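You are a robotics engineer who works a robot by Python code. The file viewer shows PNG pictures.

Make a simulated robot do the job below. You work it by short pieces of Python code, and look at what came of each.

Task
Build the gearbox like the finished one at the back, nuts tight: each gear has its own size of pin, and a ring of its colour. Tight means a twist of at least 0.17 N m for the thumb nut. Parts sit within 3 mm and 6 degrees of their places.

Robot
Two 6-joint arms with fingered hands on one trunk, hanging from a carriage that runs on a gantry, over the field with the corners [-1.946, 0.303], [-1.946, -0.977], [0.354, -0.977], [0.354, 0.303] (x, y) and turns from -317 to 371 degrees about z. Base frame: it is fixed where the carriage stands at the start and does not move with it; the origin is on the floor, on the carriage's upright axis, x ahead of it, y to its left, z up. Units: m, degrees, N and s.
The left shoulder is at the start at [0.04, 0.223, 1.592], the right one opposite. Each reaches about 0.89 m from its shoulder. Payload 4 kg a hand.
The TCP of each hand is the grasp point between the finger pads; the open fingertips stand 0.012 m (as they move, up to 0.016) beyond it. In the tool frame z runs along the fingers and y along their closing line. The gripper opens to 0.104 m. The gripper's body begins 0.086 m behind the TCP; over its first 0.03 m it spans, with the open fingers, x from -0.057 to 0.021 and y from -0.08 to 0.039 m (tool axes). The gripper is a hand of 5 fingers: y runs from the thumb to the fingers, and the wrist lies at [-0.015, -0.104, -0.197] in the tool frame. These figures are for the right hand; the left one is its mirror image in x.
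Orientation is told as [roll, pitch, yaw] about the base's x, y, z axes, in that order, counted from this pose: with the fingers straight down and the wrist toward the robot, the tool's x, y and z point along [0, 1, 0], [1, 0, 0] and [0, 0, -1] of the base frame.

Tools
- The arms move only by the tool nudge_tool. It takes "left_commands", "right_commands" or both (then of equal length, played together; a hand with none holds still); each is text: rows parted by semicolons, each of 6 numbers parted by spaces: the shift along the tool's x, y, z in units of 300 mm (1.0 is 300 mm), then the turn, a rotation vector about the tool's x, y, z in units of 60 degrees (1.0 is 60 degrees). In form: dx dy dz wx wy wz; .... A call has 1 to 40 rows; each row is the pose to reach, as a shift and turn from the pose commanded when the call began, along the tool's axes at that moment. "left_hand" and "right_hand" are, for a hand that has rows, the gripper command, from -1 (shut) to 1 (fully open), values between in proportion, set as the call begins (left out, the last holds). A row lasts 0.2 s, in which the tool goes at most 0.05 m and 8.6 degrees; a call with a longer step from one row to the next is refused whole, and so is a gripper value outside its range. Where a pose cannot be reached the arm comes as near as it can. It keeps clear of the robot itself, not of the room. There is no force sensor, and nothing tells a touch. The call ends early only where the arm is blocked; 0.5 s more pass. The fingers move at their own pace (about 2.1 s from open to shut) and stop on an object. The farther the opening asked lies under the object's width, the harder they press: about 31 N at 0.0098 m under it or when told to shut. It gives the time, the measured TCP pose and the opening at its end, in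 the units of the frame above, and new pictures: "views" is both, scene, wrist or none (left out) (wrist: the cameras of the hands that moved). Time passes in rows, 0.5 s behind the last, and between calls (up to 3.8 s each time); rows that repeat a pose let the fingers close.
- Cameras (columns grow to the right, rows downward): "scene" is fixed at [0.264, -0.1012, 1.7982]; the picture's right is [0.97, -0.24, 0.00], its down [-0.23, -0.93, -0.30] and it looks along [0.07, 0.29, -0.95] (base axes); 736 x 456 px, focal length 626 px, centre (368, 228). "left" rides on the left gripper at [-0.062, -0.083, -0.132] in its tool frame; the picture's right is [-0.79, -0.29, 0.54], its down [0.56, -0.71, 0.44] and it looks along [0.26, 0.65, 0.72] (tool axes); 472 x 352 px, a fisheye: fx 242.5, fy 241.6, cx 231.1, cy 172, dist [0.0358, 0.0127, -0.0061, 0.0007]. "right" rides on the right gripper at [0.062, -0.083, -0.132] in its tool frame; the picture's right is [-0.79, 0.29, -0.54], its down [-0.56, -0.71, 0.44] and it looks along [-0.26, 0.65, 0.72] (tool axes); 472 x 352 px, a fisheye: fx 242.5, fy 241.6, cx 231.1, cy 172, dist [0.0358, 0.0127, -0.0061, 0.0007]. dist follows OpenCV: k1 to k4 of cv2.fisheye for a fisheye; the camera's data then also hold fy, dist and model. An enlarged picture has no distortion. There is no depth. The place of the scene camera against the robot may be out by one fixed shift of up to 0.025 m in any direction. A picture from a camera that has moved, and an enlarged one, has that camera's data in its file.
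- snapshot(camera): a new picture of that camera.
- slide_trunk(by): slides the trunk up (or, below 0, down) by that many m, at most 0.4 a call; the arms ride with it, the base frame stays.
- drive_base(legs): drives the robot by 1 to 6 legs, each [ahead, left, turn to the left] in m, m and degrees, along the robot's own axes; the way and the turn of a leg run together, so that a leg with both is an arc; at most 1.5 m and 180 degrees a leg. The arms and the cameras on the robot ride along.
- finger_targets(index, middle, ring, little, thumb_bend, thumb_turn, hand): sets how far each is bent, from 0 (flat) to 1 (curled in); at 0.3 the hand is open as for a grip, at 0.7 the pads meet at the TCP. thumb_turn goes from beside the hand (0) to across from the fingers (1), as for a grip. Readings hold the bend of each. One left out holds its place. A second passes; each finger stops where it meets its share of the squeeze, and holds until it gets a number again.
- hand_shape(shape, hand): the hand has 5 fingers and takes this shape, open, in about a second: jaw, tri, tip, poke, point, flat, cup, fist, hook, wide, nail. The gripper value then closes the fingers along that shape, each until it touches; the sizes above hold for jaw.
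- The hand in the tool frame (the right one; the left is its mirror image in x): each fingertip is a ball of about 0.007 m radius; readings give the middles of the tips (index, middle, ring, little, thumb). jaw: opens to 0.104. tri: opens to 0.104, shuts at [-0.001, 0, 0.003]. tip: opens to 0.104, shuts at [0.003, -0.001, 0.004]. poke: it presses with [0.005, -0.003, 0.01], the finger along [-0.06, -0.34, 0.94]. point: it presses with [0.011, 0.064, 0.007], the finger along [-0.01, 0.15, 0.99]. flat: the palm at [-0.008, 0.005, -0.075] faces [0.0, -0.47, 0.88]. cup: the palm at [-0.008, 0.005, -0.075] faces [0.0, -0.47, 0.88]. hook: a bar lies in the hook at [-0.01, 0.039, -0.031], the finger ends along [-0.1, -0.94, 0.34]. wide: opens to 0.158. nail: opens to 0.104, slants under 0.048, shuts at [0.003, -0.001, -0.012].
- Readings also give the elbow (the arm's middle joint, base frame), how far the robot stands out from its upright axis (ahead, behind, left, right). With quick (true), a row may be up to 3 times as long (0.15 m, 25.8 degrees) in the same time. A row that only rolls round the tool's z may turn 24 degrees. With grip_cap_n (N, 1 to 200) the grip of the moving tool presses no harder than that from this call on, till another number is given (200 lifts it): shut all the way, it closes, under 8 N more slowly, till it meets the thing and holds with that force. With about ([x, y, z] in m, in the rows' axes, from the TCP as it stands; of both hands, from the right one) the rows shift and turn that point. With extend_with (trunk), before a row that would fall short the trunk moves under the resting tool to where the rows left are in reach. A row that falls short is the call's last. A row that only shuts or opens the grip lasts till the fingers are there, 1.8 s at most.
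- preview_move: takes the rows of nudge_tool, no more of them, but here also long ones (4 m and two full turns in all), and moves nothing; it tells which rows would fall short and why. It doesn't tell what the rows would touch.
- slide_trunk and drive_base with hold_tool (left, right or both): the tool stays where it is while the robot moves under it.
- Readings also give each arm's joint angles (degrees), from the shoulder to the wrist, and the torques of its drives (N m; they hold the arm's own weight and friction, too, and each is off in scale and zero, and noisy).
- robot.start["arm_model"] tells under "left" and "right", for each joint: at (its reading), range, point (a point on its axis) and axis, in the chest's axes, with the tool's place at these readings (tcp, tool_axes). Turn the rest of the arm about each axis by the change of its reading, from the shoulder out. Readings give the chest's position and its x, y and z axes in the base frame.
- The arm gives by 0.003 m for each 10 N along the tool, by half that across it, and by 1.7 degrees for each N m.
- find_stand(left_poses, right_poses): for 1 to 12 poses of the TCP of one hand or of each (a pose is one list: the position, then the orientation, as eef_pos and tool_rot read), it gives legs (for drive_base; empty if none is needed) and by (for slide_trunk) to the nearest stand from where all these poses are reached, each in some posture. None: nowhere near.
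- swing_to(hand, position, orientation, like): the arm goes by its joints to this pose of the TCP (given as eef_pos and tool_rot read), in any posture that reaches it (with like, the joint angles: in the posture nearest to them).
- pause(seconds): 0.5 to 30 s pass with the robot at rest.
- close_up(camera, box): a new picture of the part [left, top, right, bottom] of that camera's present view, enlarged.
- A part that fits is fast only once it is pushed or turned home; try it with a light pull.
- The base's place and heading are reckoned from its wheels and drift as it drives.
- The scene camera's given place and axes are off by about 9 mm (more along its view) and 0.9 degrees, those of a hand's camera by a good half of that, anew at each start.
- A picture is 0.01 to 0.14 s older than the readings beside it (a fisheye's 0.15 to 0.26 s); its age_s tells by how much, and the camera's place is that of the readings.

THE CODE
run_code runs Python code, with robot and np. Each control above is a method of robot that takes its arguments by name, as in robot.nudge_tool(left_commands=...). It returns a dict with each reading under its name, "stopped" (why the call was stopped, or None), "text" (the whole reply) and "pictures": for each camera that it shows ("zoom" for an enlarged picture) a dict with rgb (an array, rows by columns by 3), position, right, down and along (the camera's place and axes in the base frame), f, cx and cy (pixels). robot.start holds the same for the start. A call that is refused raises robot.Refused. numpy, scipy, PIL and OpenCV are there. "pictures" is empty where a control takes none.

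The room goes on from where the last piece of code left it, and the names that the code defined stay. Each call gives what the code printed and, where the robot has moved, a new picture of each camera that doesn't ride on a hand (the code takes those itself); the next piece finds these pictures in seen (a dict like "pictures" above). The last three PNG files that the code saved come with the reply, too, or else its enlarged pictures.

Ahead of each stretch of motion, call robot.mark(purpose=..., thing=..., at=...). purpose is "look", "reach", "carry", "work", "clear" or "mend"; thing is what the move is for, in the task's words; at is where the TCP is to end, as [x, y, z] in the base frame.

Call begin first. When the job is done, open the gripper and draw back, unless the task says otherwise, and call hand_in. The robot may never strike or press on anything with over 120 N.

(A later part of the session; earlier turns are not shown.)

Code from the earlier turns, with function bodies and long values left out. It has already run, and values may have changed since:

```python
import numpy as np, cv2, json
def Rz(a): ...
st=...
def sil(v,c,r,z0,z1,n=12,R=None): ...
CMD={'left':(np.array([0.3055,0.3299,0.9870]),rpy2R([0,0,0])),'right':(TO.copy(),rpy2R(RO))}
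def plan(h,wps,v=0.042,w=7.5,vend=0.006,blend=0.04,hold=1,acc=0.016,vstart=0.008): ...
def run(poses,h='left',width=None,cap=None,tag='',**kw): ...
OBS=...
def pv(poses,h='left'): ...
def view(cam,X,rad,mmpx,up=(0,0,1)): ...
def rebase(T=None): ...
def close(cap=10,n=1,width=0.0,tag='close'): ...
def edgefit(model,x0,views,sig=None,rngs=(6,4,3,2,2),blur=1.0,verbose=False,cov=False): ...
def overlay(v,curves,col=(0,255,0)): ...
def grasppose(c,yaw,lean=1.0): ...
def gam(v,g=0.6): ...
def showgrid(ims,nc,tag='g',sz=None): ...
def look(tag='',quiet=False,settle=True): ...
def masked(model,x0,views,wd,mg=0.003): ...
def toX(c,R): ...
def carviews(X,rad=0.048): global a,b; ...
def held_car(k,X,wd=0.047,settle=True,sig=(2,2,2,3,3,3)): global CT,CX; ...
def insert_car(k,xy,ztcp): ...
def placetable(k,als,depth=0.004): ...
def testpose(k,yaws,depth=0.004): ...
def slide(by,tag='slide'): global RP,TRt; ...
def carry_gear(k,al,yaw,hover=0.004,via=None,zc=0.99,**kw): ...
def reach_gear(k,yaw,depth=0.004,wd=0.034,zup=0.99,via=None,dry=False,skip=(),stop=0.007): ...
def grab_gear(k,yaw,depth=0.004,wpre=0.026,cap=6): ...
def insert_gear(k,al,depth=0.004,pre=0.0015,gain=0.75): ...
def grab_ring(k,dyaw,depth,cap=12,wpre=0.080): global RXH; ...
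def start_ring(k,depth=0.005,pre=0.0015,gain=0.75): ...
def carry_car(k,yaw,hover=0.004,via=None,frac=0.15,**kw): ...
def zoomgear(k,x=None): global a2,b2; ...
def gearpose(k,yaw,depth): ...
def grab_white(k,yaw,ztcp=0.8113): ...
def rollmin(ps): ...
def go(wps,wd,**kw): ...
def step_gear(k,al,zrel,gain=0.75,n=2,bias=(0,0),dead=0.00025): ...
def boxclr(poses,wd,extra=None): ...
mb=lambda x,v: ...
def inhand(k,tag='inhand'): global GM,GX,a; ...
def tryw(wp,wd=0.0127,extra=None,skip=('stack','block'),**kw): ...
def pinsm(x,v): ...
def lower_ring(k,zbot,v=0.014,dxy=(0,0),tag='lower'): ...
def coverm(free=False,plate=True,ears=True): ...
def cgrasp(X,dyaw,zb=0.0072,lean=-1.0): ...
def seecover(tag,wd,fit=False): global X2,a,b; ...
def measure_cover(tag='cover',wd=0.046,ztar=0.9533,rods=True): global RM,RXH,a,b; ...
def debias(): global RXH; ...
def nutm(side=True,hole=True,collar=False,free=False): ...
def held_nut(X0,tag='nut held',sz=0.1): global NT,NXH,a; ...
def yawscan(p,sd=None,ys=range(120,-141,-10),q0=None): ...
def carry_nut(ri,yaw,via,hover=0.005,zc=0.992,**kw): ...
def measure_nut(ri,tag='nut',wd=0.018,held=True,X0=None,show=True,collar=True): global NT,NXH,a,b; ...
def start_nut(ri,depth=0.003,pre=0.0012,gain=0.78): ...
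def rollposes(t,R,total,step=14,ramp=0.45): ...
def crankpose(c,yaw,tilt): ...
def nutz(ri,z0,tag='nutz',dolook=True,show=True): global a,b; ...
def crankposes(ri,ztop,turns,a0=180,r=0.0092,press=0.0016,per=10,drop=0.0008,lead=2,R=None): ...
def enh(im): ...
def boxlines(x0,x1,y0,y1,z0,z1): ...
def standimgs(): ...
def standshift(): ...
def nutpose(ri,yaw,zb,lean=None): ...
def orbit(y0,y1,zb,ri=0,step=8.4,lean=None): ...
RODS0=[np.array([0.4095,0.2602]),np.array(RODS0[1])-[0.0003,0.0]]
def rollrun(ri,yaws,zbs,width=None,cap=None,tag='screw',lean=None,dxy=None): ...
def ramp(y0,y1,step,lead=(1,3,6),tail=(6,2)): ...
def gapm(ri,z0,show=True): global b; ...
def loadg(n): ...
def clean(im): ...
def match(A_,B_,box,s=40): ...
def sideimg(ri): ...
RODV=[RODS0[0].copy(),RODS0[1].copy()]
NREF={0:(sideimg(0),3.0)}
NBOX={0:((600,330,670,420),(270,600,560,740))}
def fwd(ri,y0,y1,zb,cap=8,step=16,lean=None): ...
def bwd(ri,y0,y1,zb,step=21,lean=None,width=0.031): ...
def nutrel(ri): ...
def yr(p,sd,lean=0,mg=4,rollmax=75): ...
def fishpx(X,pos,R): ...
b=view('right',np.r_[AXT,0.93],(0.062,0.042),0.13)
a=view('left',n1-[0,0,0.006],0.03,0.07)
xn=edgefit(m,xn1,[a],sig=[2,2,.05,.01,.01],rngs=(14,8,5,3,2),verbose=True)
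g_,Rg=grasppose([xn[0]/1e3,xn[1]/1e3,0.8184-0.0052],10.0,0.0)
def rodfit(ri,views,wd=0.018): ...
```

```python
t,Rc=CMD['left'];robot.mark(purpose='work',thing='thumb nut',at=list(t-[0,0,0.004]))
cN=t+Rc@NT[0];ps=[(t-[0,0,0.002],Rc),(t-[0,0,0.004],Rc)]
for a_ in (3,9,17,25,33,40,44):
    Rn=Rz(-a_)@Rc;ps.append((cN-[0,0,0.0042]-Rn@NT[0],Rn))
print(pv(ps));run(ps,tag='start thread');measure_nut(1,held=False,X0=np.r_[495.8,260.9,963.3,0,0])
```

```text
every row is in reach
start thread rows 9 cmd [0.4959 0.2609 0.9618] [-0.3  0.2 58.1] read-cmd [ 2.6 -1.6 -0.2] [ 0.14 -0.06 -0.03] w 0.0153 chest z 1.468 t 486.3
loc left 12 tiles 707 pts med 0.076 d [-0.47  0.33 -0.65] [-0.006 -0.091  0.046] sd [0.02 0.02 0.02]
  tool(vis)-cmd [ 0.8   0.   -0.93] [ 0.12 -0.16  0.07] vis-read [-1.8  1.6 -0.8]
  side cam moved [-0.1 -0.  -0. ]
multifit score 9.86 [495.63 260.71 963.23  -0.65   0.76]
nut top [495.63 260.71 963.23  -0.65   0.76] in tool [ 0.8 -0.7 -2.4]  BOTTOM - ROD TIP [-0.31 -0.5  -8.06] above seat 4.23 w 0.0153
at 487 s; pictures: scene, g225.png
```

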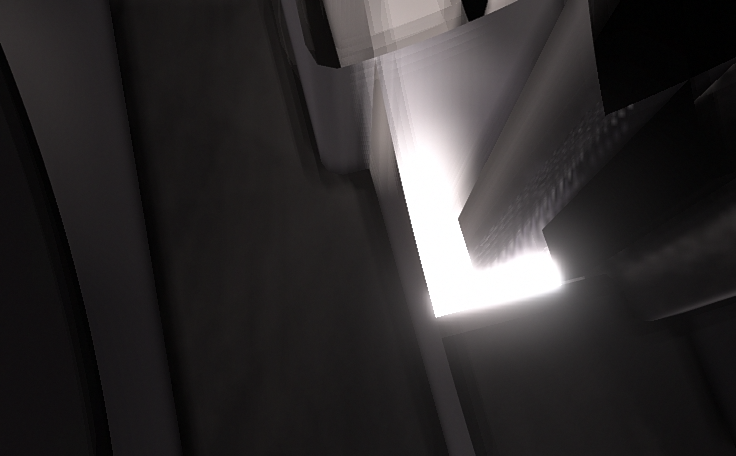

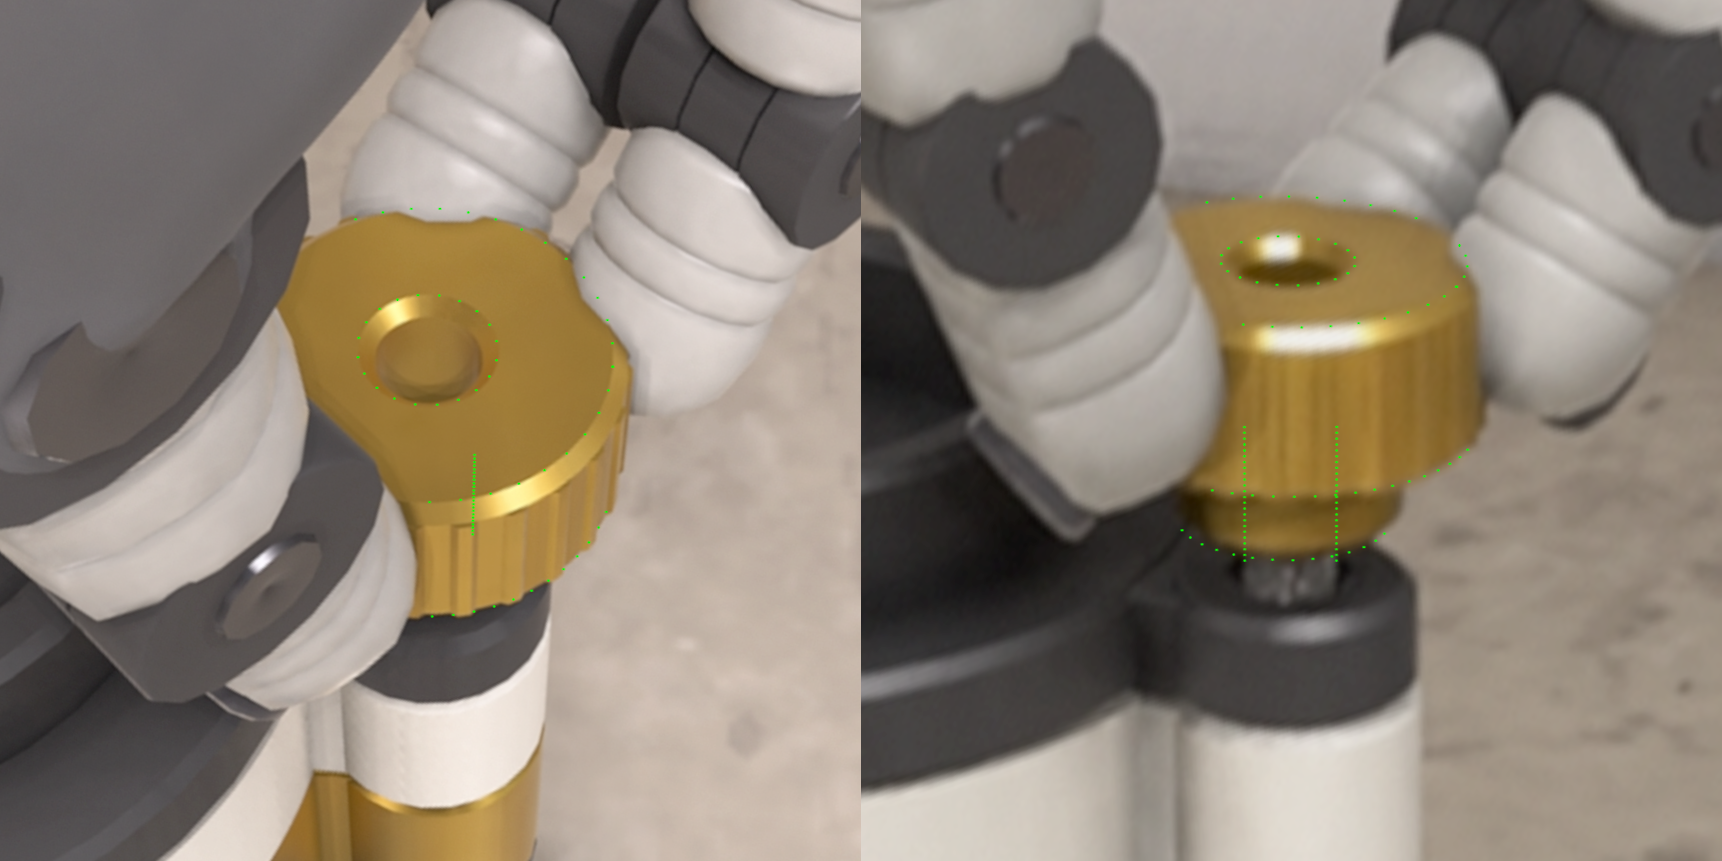

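```python
rebase();LEANN=4.5;ZBC=0.9597;RODS0[1]=np.array([0.4956,0.2608])
ys=np.array([59,62,70,82,95,106,111,112.]);zb=[0.9578,0.9588,0.9597,0.9602,0.9602,0.960,0.9597,0.9595]
rollrun(1,ys,zb,width=0.031,cap=12,tag='back')
measure_nut(1,held=False,X0=np.r_[495.7,260.8,963.25,0,0],wd=0.031)
RODV[1]=RODS0[1].copy();NREF[1]=(sideimg(1),4.25);SREF=standimgs()
NBOX[1]=((598,310,680,420),(470,640,600,770));im=NREF[1][0].astype(np.uint8).copy()
for bx in NBOX[1]: cv2.rectangle(im,bx[:2],bx[2:],(0,255,0),1)
showgrid([im],1)
```

```text
back rows 8 read-cmd [ 2.7 -0.1  0.6] [ 0.06  0.13 -0.11] w 0.0314 chest 1.468 t 488.9 None
loc left 12 tiles 729 pts med 0.073 d [ 0.07 -0.46 -0.83] [ 0.036 -0.033  0.039] sd [0.02 0.02 0.01]
  tool(vis)-cmd [ 1.11 -0.09 -0.79] [ 0.2   0.13 -0.2 ] vis-read [-1.4  0.1 -1.3]
  side cam moved [0.1 0.1 0. ]
multifit score 11.80 [495.67 260.8  963.15   0.65  -0.19]
nut top [495.67 260.8  963.15   0.65  -0.19] in tool [ 1.2 -0.4 -1.5]  BOTTOM - ROD TIP [ 0.13  0.2  -8.15] above seat 4.15 w 0.0314
  side cam moved [-0. -0.  0.]
at 489 s; pictures: scene, g226.png, g227.png
```

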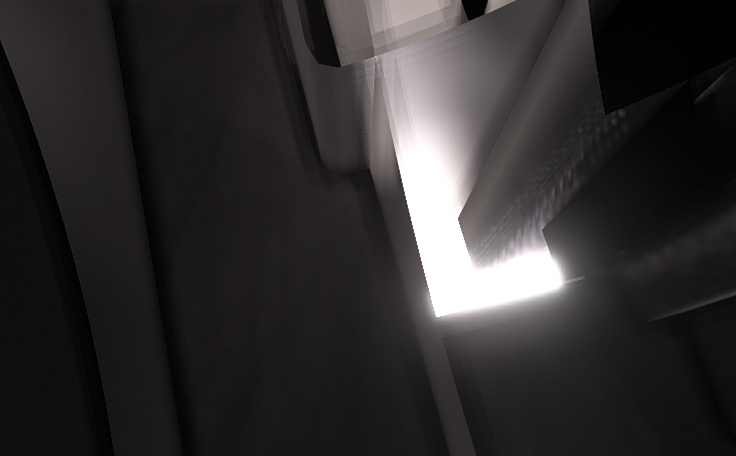

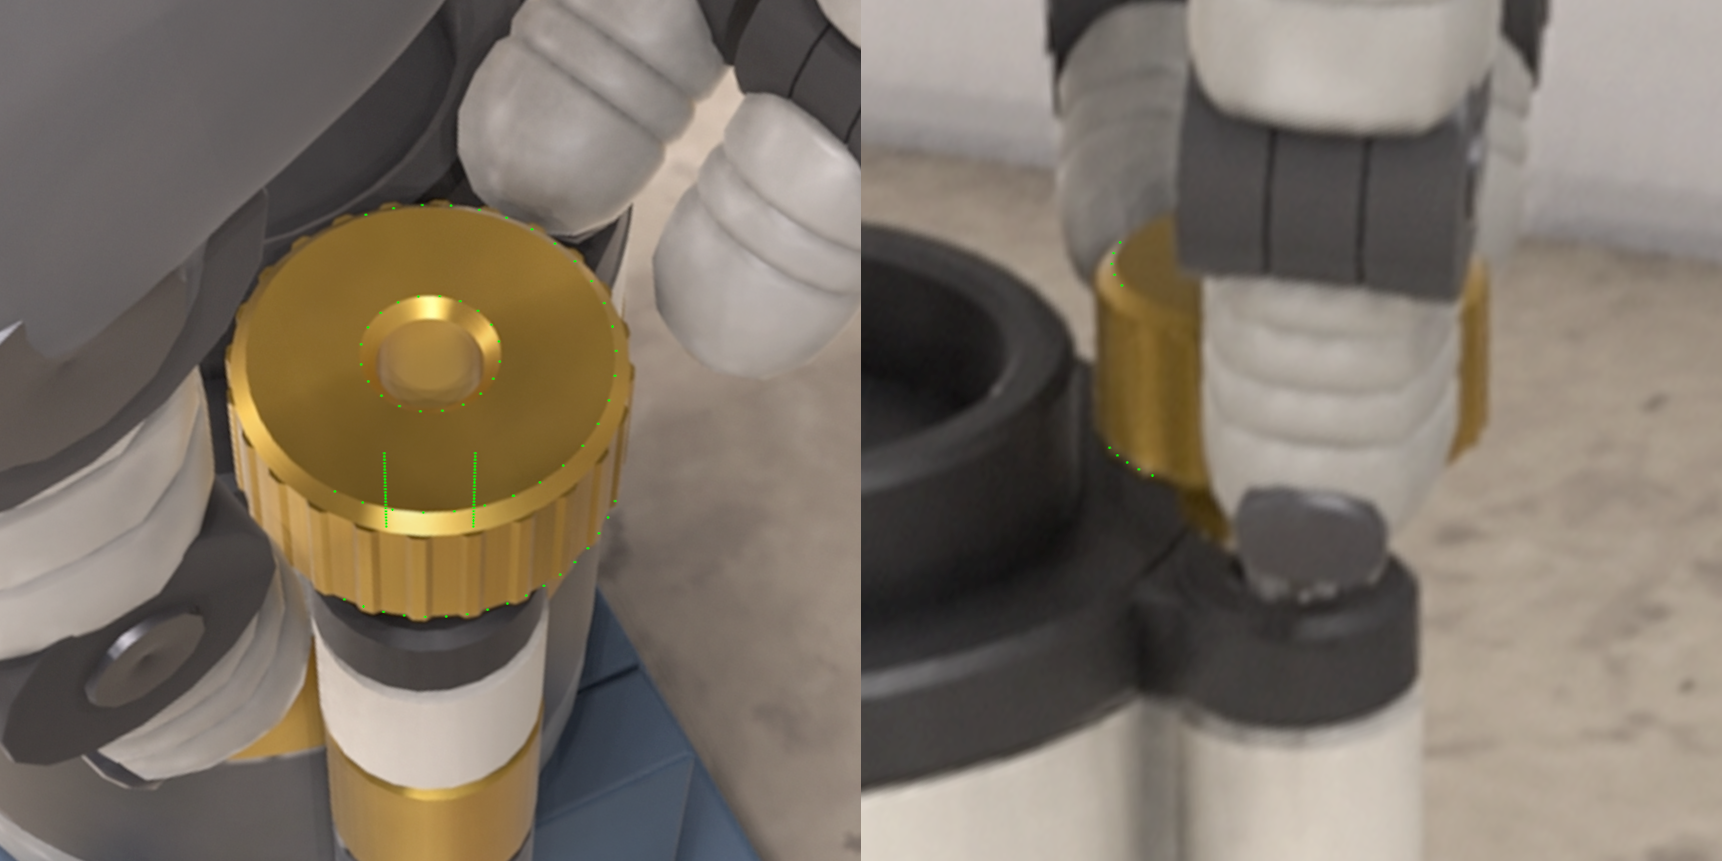

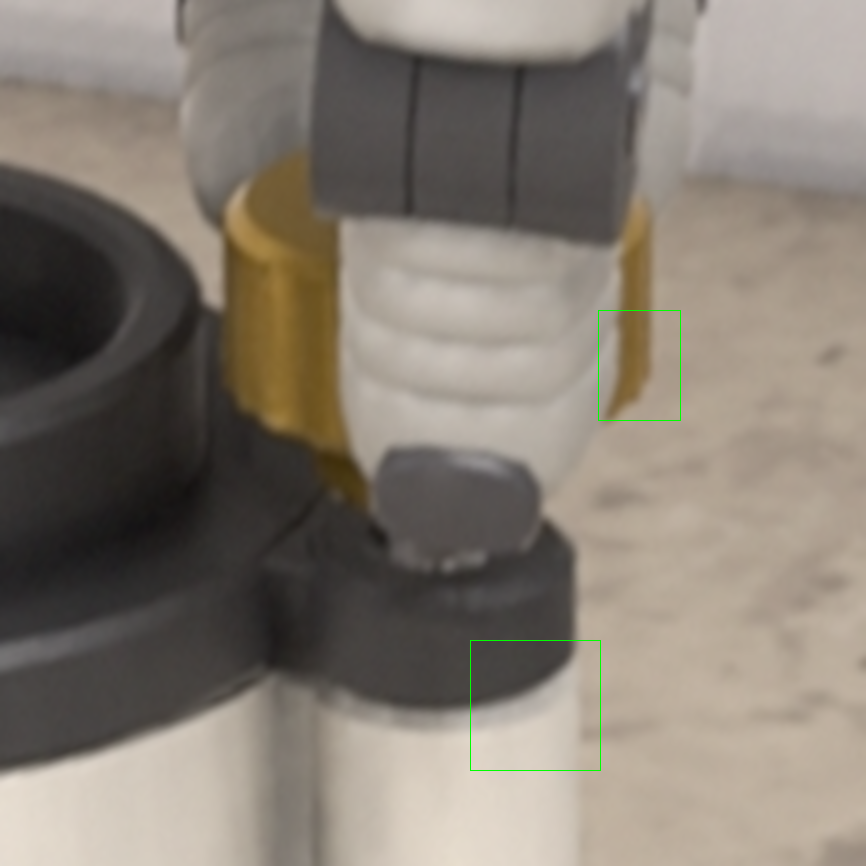

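```python
NBOX[1]=((624,335,680,420),(400,650,600,770));NREF[1]=(NREF[1][0],4.15)
def nutrel(ri,f=0.92):
    im=sideimg(ri);ref,h0=NREF[ri];k1,c1=match(ref,im,NBOX[ri][0],s=85);e,ce=match(ref,im,NBOX[ri][1],s=30);d=(k1-e)*0.06
    print('  nut above seat: by ear %.2f, absolute %.2f (match %.2f %.2f) side %.2f ear shift'%(h0-d[1]/f,h0-k1[1]*0.06/f,c1,ce,d[0]),(e*0.06).round(2));return h0-k1[1]*0.06/f,im
CMD['left']=(CMD['left'][0]+[0.0004,0,-0.0005],CMD['left'][1])
H=[4.15]
for i in range(2):
    if i: bwd(1,-112,112,ZBC,step=22)
    fwd(1,112,-112,ZBC,step=17);h_,im=nutrel(1);standshift();H.append(h_)
    if H[-2]-H[-1]<0.3: break
look('n',quiet=True);a=view('left',np.r_[RODS0[1],0.955],0.026,0.06)
showgrid([im.astype(np.uint8),gam(overlay(a,[]),0.8)],2)
```

```text
screw rows 18 read-cmd [1.2 0.8 0.7] [-0.17 -0.15 -0.02] w 0.0165 chest 1.4679 t 493.2 None
  side cam moved [-0.1  0.5 -0.1]
  nut above seat: by ear 3.33, absolute 3.32 (match 0.98 0.98) side -0.12 ear shift [0.04 0.01]
  stand shift (mm, right/down): foot [0.13 0.15] rings [0.03 0.05]
back rows 14 read-cmd [ 1.3  1.4 -0.2] [ 0.2   0.3  -0.02] w 0.032 chest 1.468 t 496.4 None
screw rows 18 read-cmd [ 1.3 -0.2  0.6] [-0.09  0.04 -0.1 ] w 0.0187 chest 1.468 t 500.2 None
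  side cam moved [-0.  -0.2  0. ]
  nut above seat: by ear 2.70, absolute 2.68 (match 0.97 0.98) side -0.08 ear shift [0.09 0.01]
  stand shift (mm, right/down): foot [ 0.   -0.01] rings [0.09 0.04]
  tool(vis)-cmd [ 0.56 -1.78  0.08] [-0.    0.25 -0.07] vis-read [-0.7 -1.6 -0.6]
at 501 s; pictures: scene, g228.png
```

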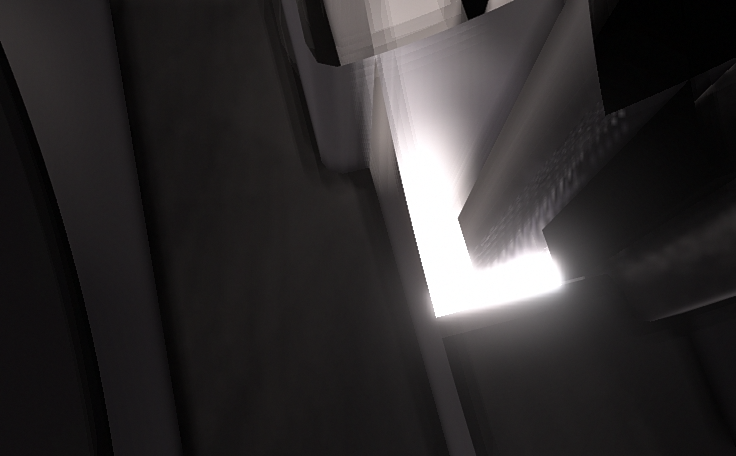

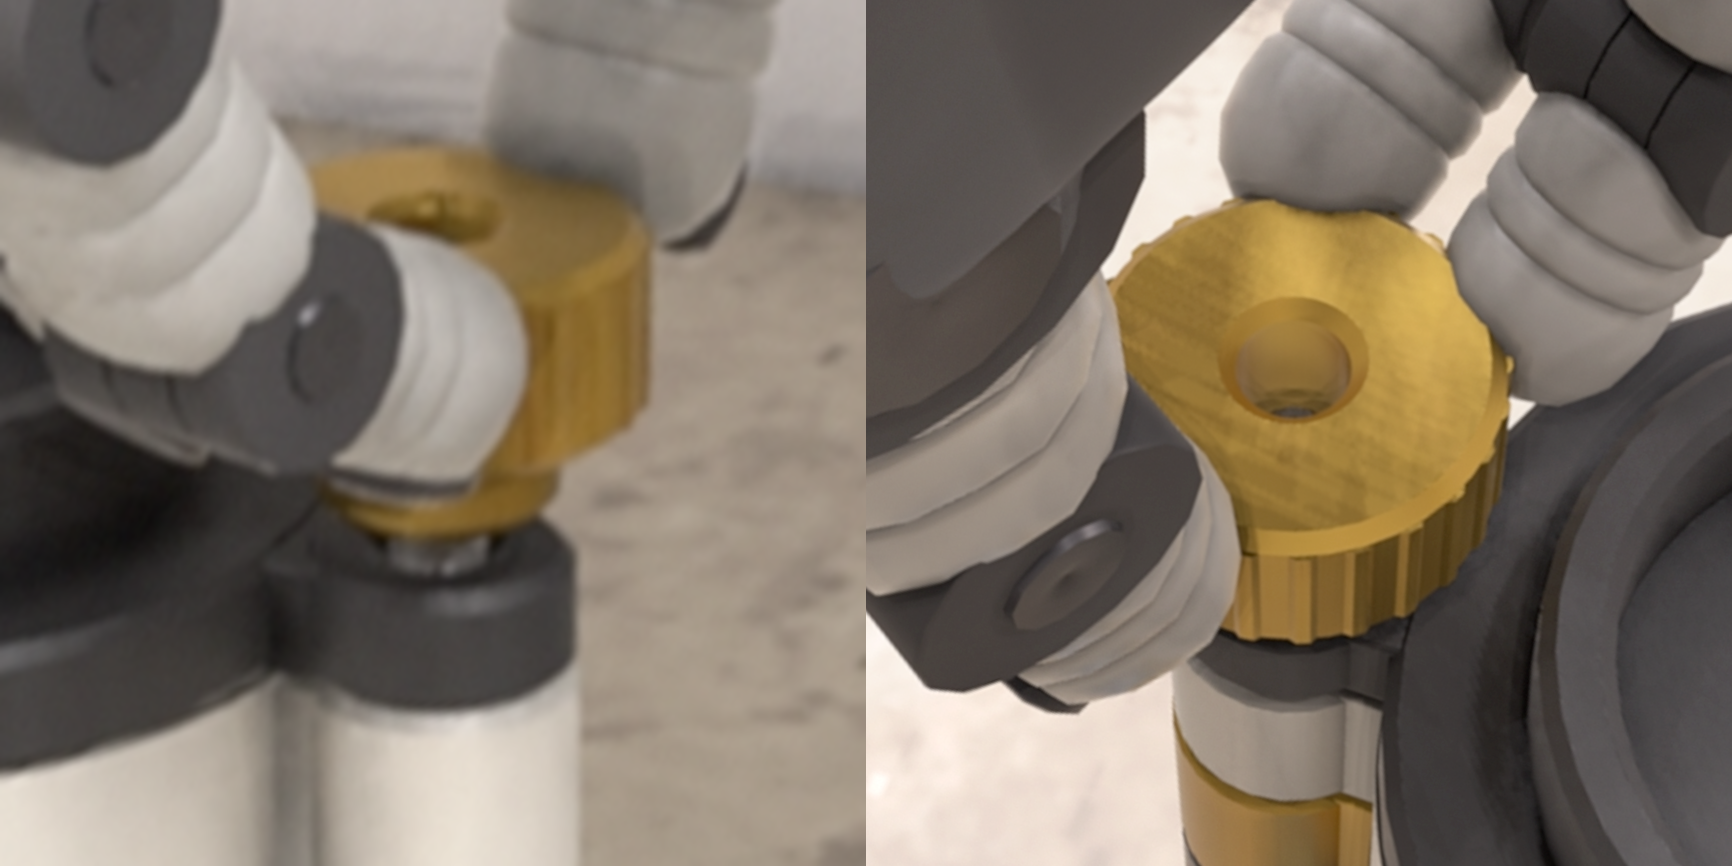

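```python
H=[h_]
for i in range(3):
    ZBC=[0.9593,0.959,0.9588][i]
    bwd(1,-112,112,ZBC,step=22)
    fwd(1,112,-112,ZBC,step=17);h_,im=nutrel(1);standshift();H.append(h_)
    if H[-2]-H[-1]<0.35: break
look('n',quiet=True);a=view('left',np.r_[RODS0[1],0.954],0.026,0.06)
showgrid([im.astype(np.uint8),gam(overlay(a,[]),0.8)],2)
```

```text
back rows 14 read-cmd [1.  0.7 0. ] [ 0.24  0.2  -0.11] w 0.0302 chest 1.468 t 504.0 None
screw rows 18 read-cmd [ 2.2 -0.6  0. ] [-0.11  0.26 -0.18] w 0.0168 chest 1.468 t 508.3 None
  side cam moved [ 0.1 -0.2  0.2]
  nut above seat: by ear 2.52, absolute 2.50 (match 0.97 0.98) side 0.03 ear shift [0.14 0.02]
  stand shift (mm, right/down): foot [ 0.02 -0.01] rings [0.1  0.03]
  tool(vis)-cmd [ 1.18 -1.35 -1.02] [-0.07  0.42  0.02] vis-read [-1.  -0.7 -1.1]
at 509 s; pictures: scene, g229.png
```

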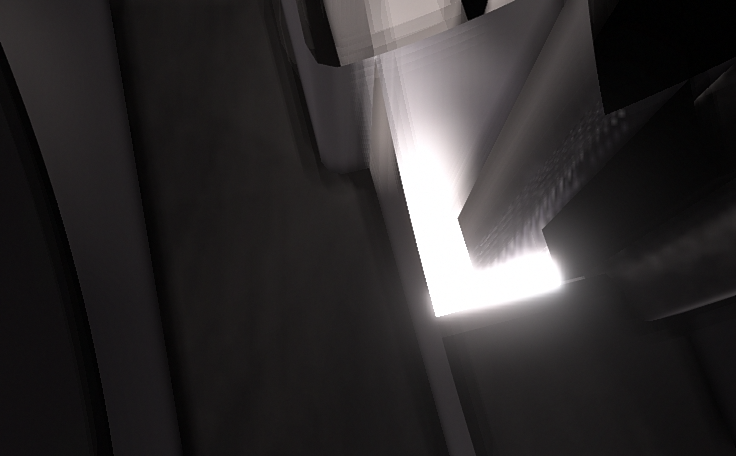

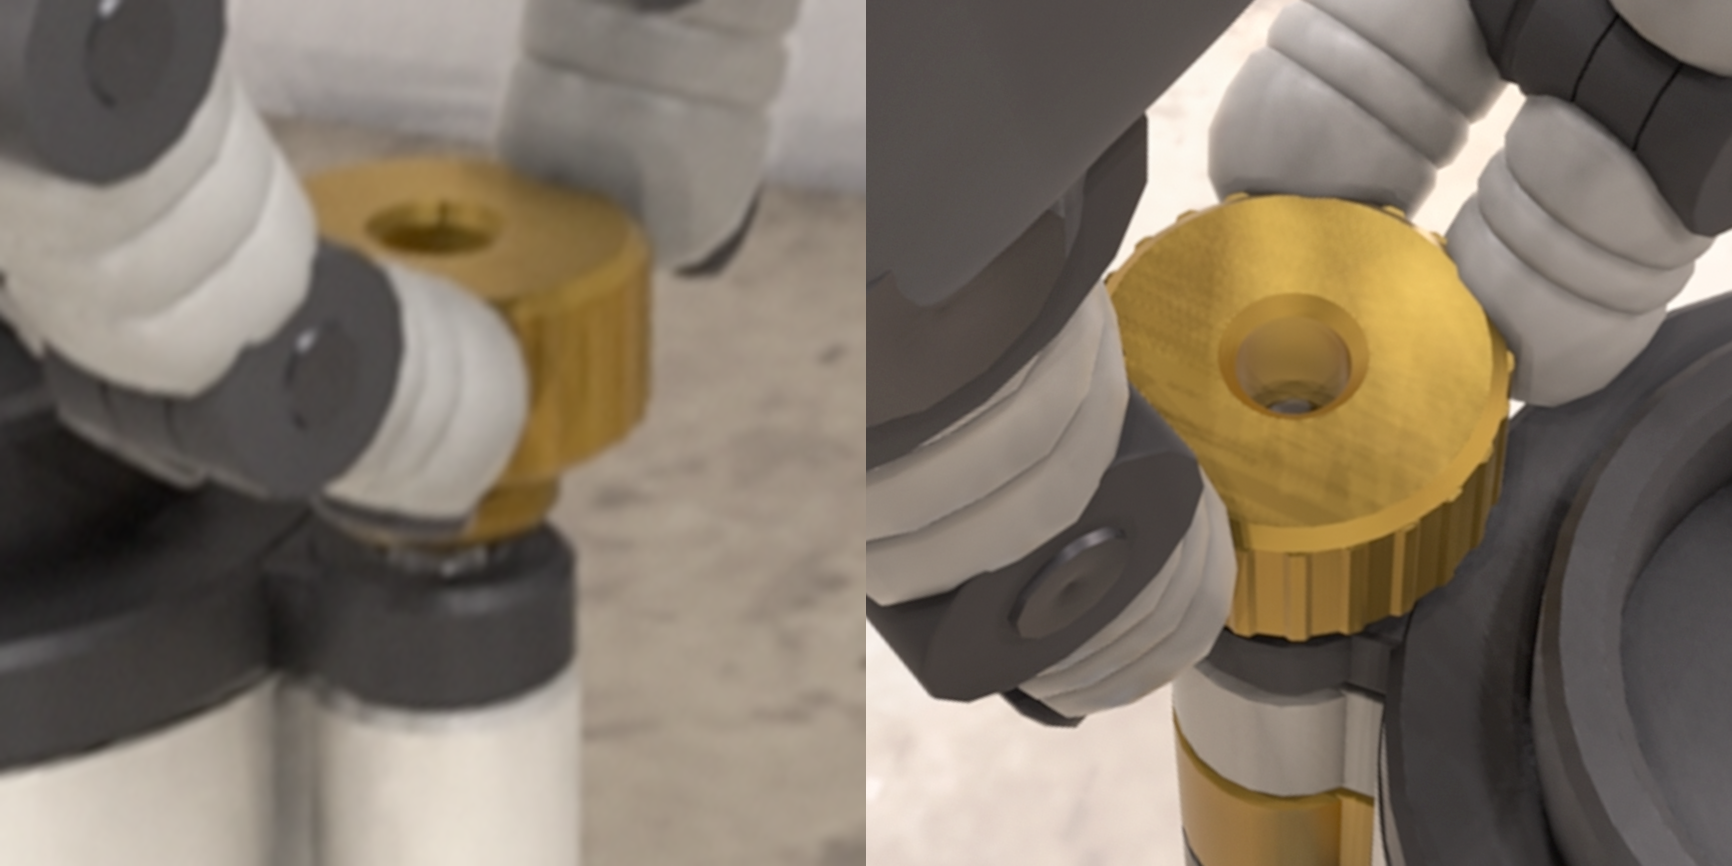

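```python
measure_nut(1,held=False,X0=np.r_[495.7,260.8,961.2,0,0],show=False)
NREF[1]=(sideimg(1),NXH[2]-959.0);NBOX[1]=((400,195,650,290),(400,650,600,770))
H=[NREF[1][1]]
for i in range(3):
    ZBC=[0.9591,0.959,0.9589][i]
    bwd(1,-112,112,ZBC,step=22)
    fwd(1,112,-112,ZBC,step=17);h_,im=nutrel(1);standshift();H.append(h_)
    if H[-2]-H[-1]<0.3 or h_<0.35: break
look('n',quiet=True);a=view('left',np.r_[RODS0[1],0.954],0.026,0.06)
showgrid([im.astype(np.uint8),gam(overlay(a,[]),0.8)],2)
```

```text
loc left 11 tiles 730 pts med 0.088 d [ 0.54 -0.78 -1.  ] [-0.002  0.082  0.02 ] sd [0.02 0.03 0.01]
  tool(vis)-cmd [ 1.17 -1.36 -1.02] [-0.06  0.41  0.02] vis-read [-1.  -0.7 -1.1]
  side cam moved [-0.  -0.  -0.1]
multifit score 10.13 [496.11 260.28 961.54   0.39  -0.29]
nut top [496.11 260.28 961.54   0.39  -0.29] in tool [-0.6 -1.3 -0.2]  BOTTOM - ROD TIP [ 0.6  -0.4  -9.76] above seat 2.54 w 0.0168
  side cam moved [-0.  0.  0.]
back rows 14 read-cmd [ 1.7 -1.7  1.1] [ 0.3   0.33 -0.21] w 0.031 chest 1.468 t 512.0 None
screw rows 18 read-cmd [ 2.6 -1.3  0.6] [ 0.17  0.15 -0.28] w 0.0152 chest 1.468 t 516.4 None
  side cam moved [ 0.2 -0.   0.1]
  nut above seat: by ear 2.05, absolute 2.05 (match 0.96 1.00) side -0.08 ear shift [ 0.03 -0.  ]
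  stand shift (mm, right/down): foot [ 0.02 -0.01] rings [0.11 0.03]
back rows 14 read-cmd [-0.9  0.4  0. ] [ 0.15  0.17 -0.01] w 0.0318 chest 1.468 t 519.6 None
screw rows 18 read-cmd [ 2.  -0.4 -0.6] [ 0.08  0.18 -0.28] w 0.0188 chest 1.468 t 523.8 None
  side cam moved [0.2 0.4 0.1]
  nut above seat: by ear 1.83, absolute 1.82 (match 0.81 1.00) side 0.20 ear shift [0.07 0.  ]
  stand shift (mm, right/down): foot [0.15 0.15] rings [0.16 0.04]
  tool(vis)-cmd [ 1.03 -1.76 -0.58] [ 0.09  0.46 -0.31] vis-read [-0.8 -1.3  0.1]
at 524 s; pictures: scene, g230.png
```

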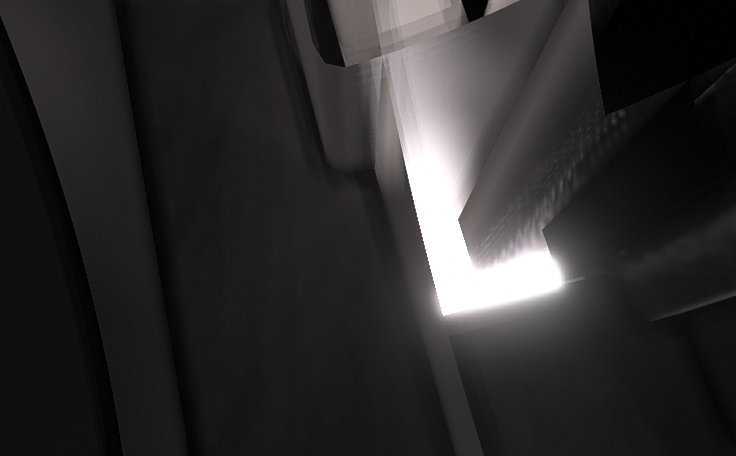

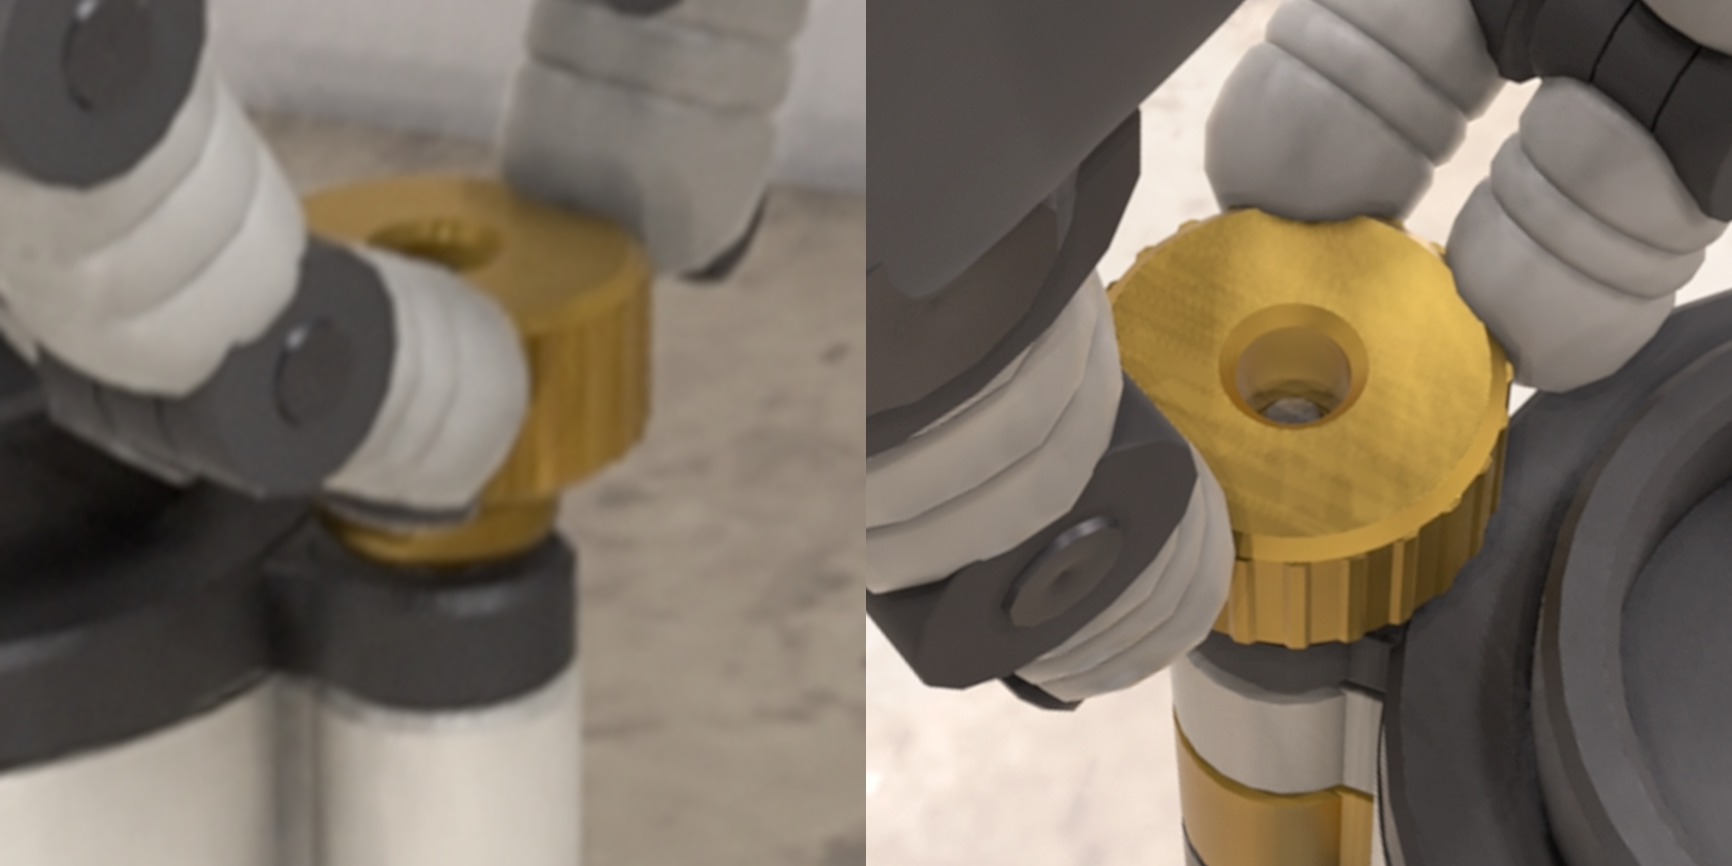

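```python
def knobedge(im):
    g=im[...,0]-im[...,2];col=g[440:540,562:590].mean(1);d=-np.gradient(cv2.GaussianBlur(col[:,None],(0,0),1.5)[:,0]);j=d.argmax();return 440+j+0.5*(d[j-1]-d[j+1])/(d[j-1]-2*d[j]+d[j+1])
for n in (228,229,230): print(n,knobedge(clean(loadg(n))[...,::-1]))
ims=[]
for i in range(2):
    ZBC=[0.9588,0.9587][i]
    bwd(1,-112,112,ZBC,step=22)
    fwd(1,112,-112,ZBC,step=[17,14][i]);im=sideimg(1);print('  knob edge',knobedge(im));standshift();ims.append(im.astype(np.uint8))
look('n',quiet=True);a=view('left',np.r_[RODS0[1],0.954],0.026,0.06)
showgrid(ims+[gam(overlay(a,[]),0.8)],2)
```

```text
228 454.9663009829819
229 462.47718304395676
230 481.93478260934353
back rows 14 read-cmd [0.4 0.6 0.2] [0.07 0.35 0.08] w 0.0316 chest 1.468 t 527.4 None
screw rows 18 read-cmd [ 4.3 -1.7  2. ] [-0.28  0.11 -0.1 ] w 0.0165 chest 1.468 t 531.3 None
  side cam moved [ 0.2 -0.2  0.1]
  knob edge 479.32469606399536
  stand shift (mm, right/down): foot [ 0.03 -0.02] rings [-0.26 -0.27]
back rows 14 read-cmd [ 1.5 -0.8  0.7] [ 0.04  0.44 -0.23] w 0.0308 chest 1.468 t 534.4 None
screw rows 20 read-cmd [ 0.8 -1.   0.6] [ 0.06  0.41 -0.27] w 0.0167 chest 1.468 t 538.7 None
  side cam moved [-0.3 -0.  -0.2]
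  knob edge 495.94582499191165
  stand shift (mm, right/down): foot [ 0.04 -0.  ] rings [-0.09 -0.06]
  tool(vis)-cmd [ 0.45 -1.95  0.13] [ 0.14  0.53 -0.22] vis-read [-0.2 -1.  -0.5]
at 539 s; pictures: scene, g231.png
```

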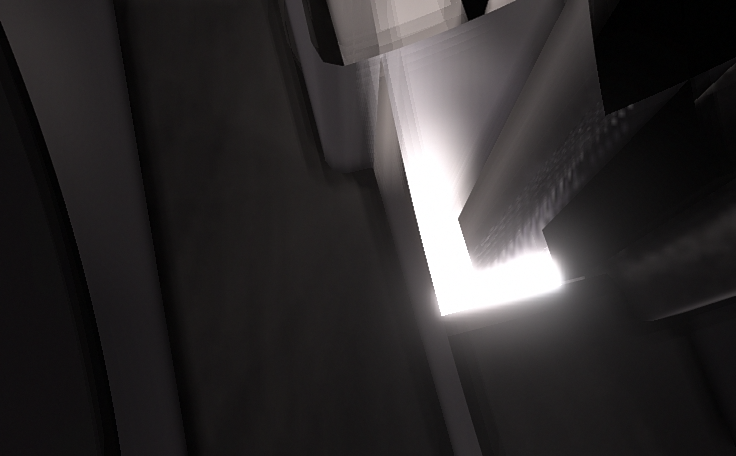

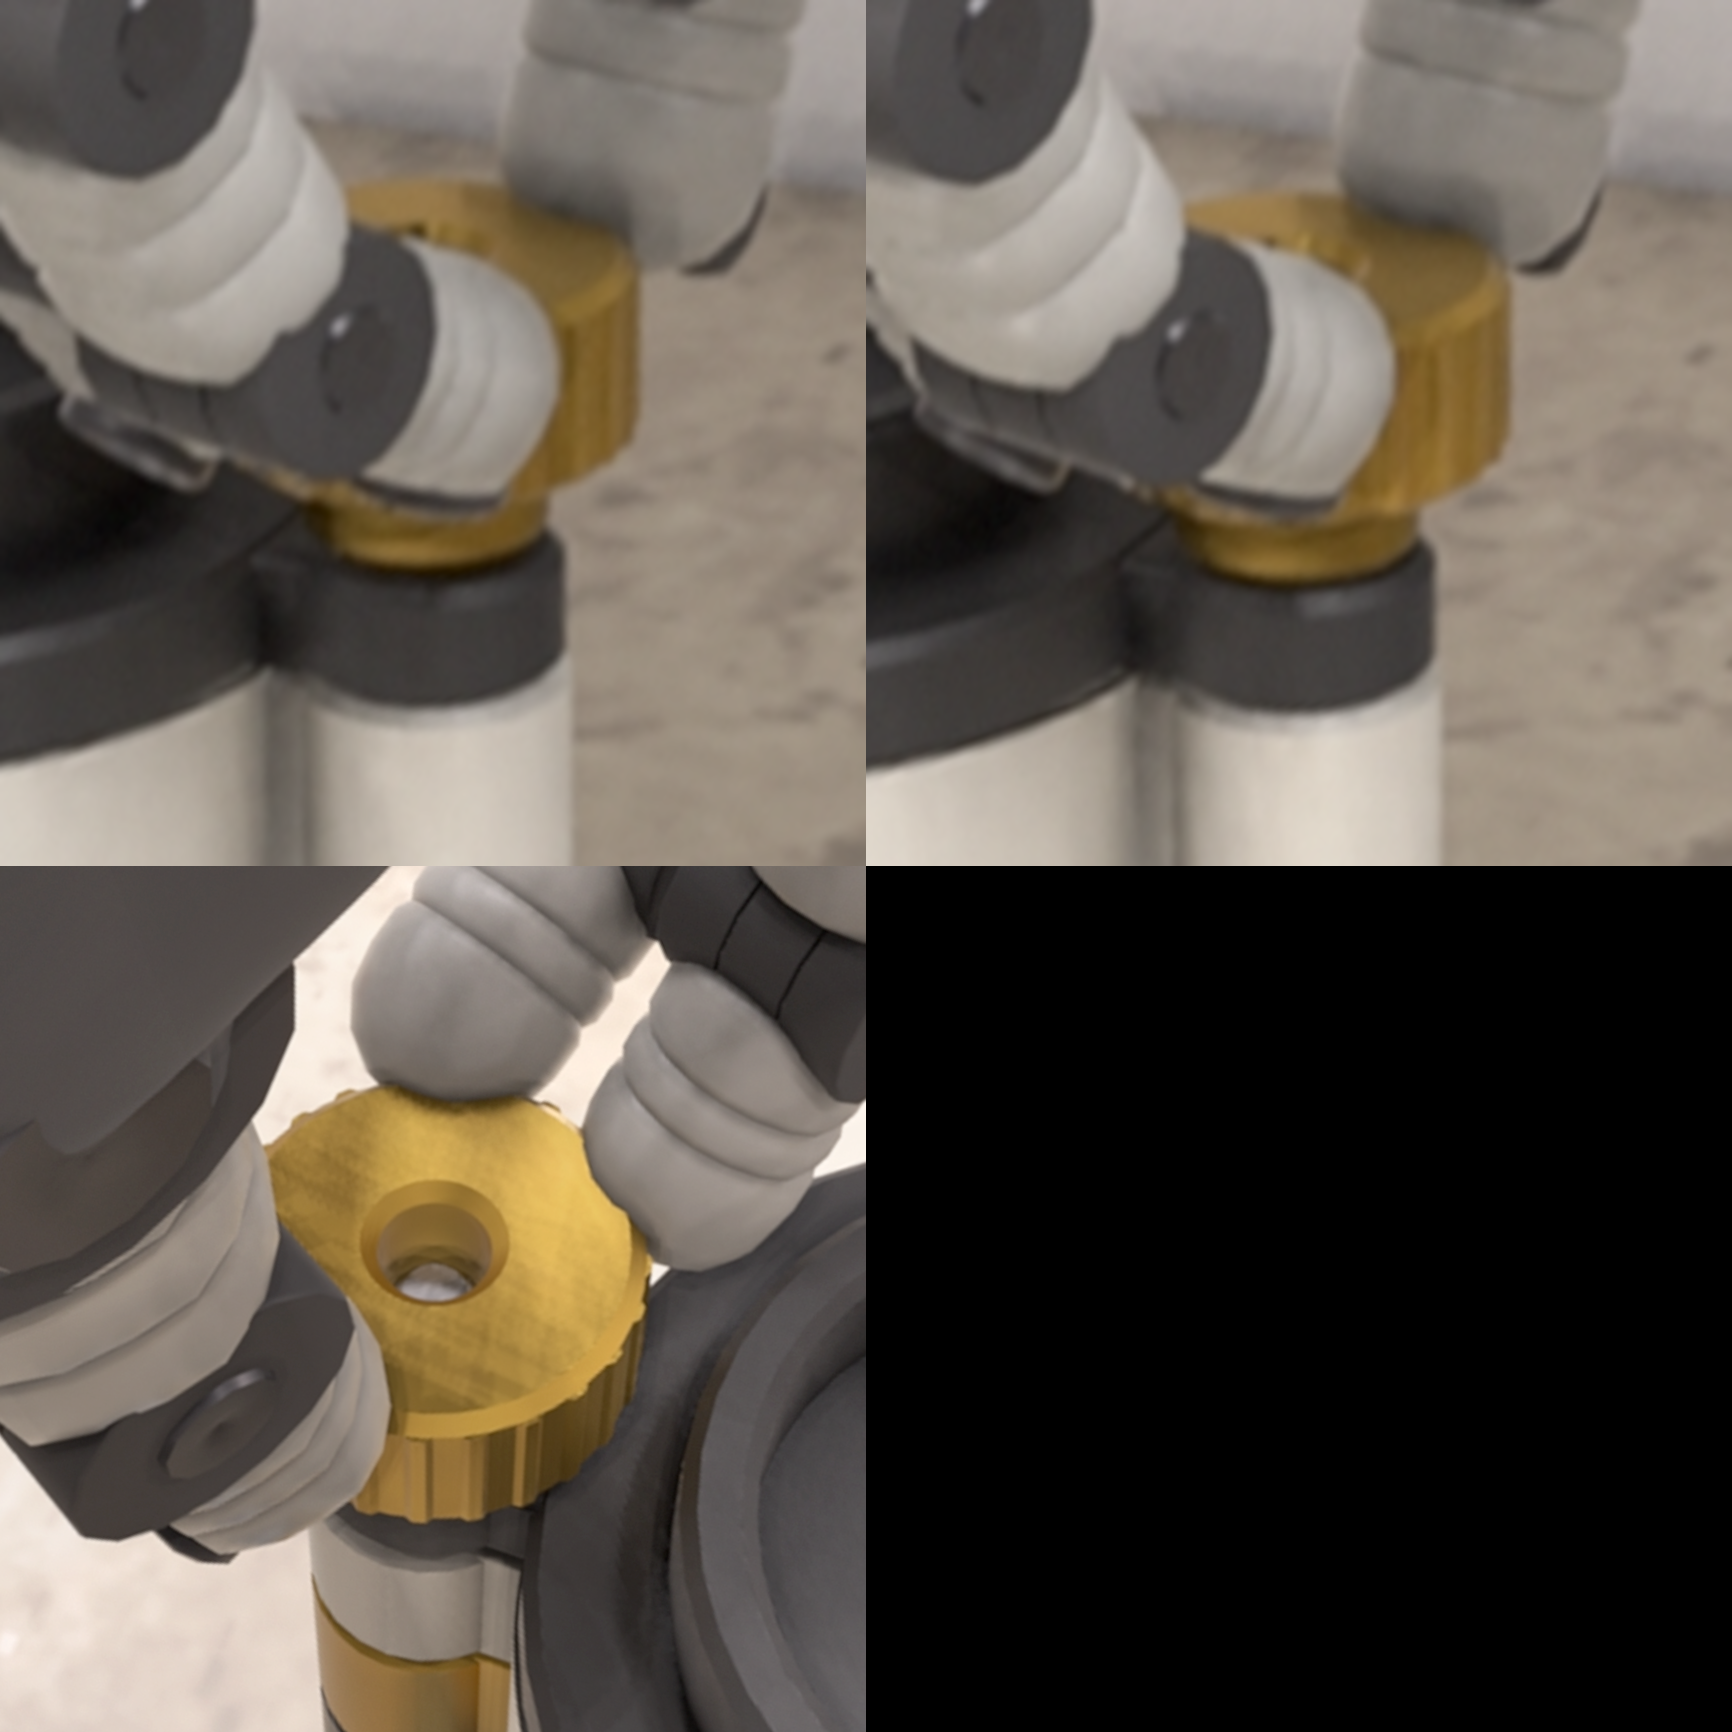

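```python
CMD['left']=(CMD['left'][0]+[0.0003,-0.0006,0],CMD['left'][1])
bwd(1,-112,62,ZBC,step=22)
fwd(1,62,-106,ZBC,step=13);im=sideimg(1);print('  knob edge',knobedge(im));standshift()
look('n',quiet=True);a=view('left',np.r_[RODS0[1],0.954],0.026,0.06)
showgrid([im.astype(np.uint8),gam(overlay(a,[]),0.8)],2);print(st['left_fingertips'])
```

```text
back rows 12 read-cmd [1.  0.1 0.7] [ 0.09  0.18 -0.22] w 0.0329 chest 1.468 t 542.1 None
screw rows 17 read-cmd [-0.3 -0.2  1.4] [-0.2   0.37 -0.28] w 0.0163 chest 1.468 t 545.9 None
  side cam moved [-0.3  0.4 -0.1]
  knob edge 499.09118753671646
  stand shift (mm, right/down): foot [0.14 0.16] rings [ 0.01 -0.07]
  tool(vis)-cmd [-1.23 -1.5   0.78] [-0.15  0.46 -0.31] vis-read [-0.5 -1.1 -0.6]
[[-0.0069, 0.0132, 0.0039], [0.0096, 0.0127, 0.0036], [0.0265, -0.0055, -0.0616], [0.0418, -0.0074, -0.0683], [-0.0025, -0.0165, 0.0019]]
at 546 s; pictures: scene, g232.png
```

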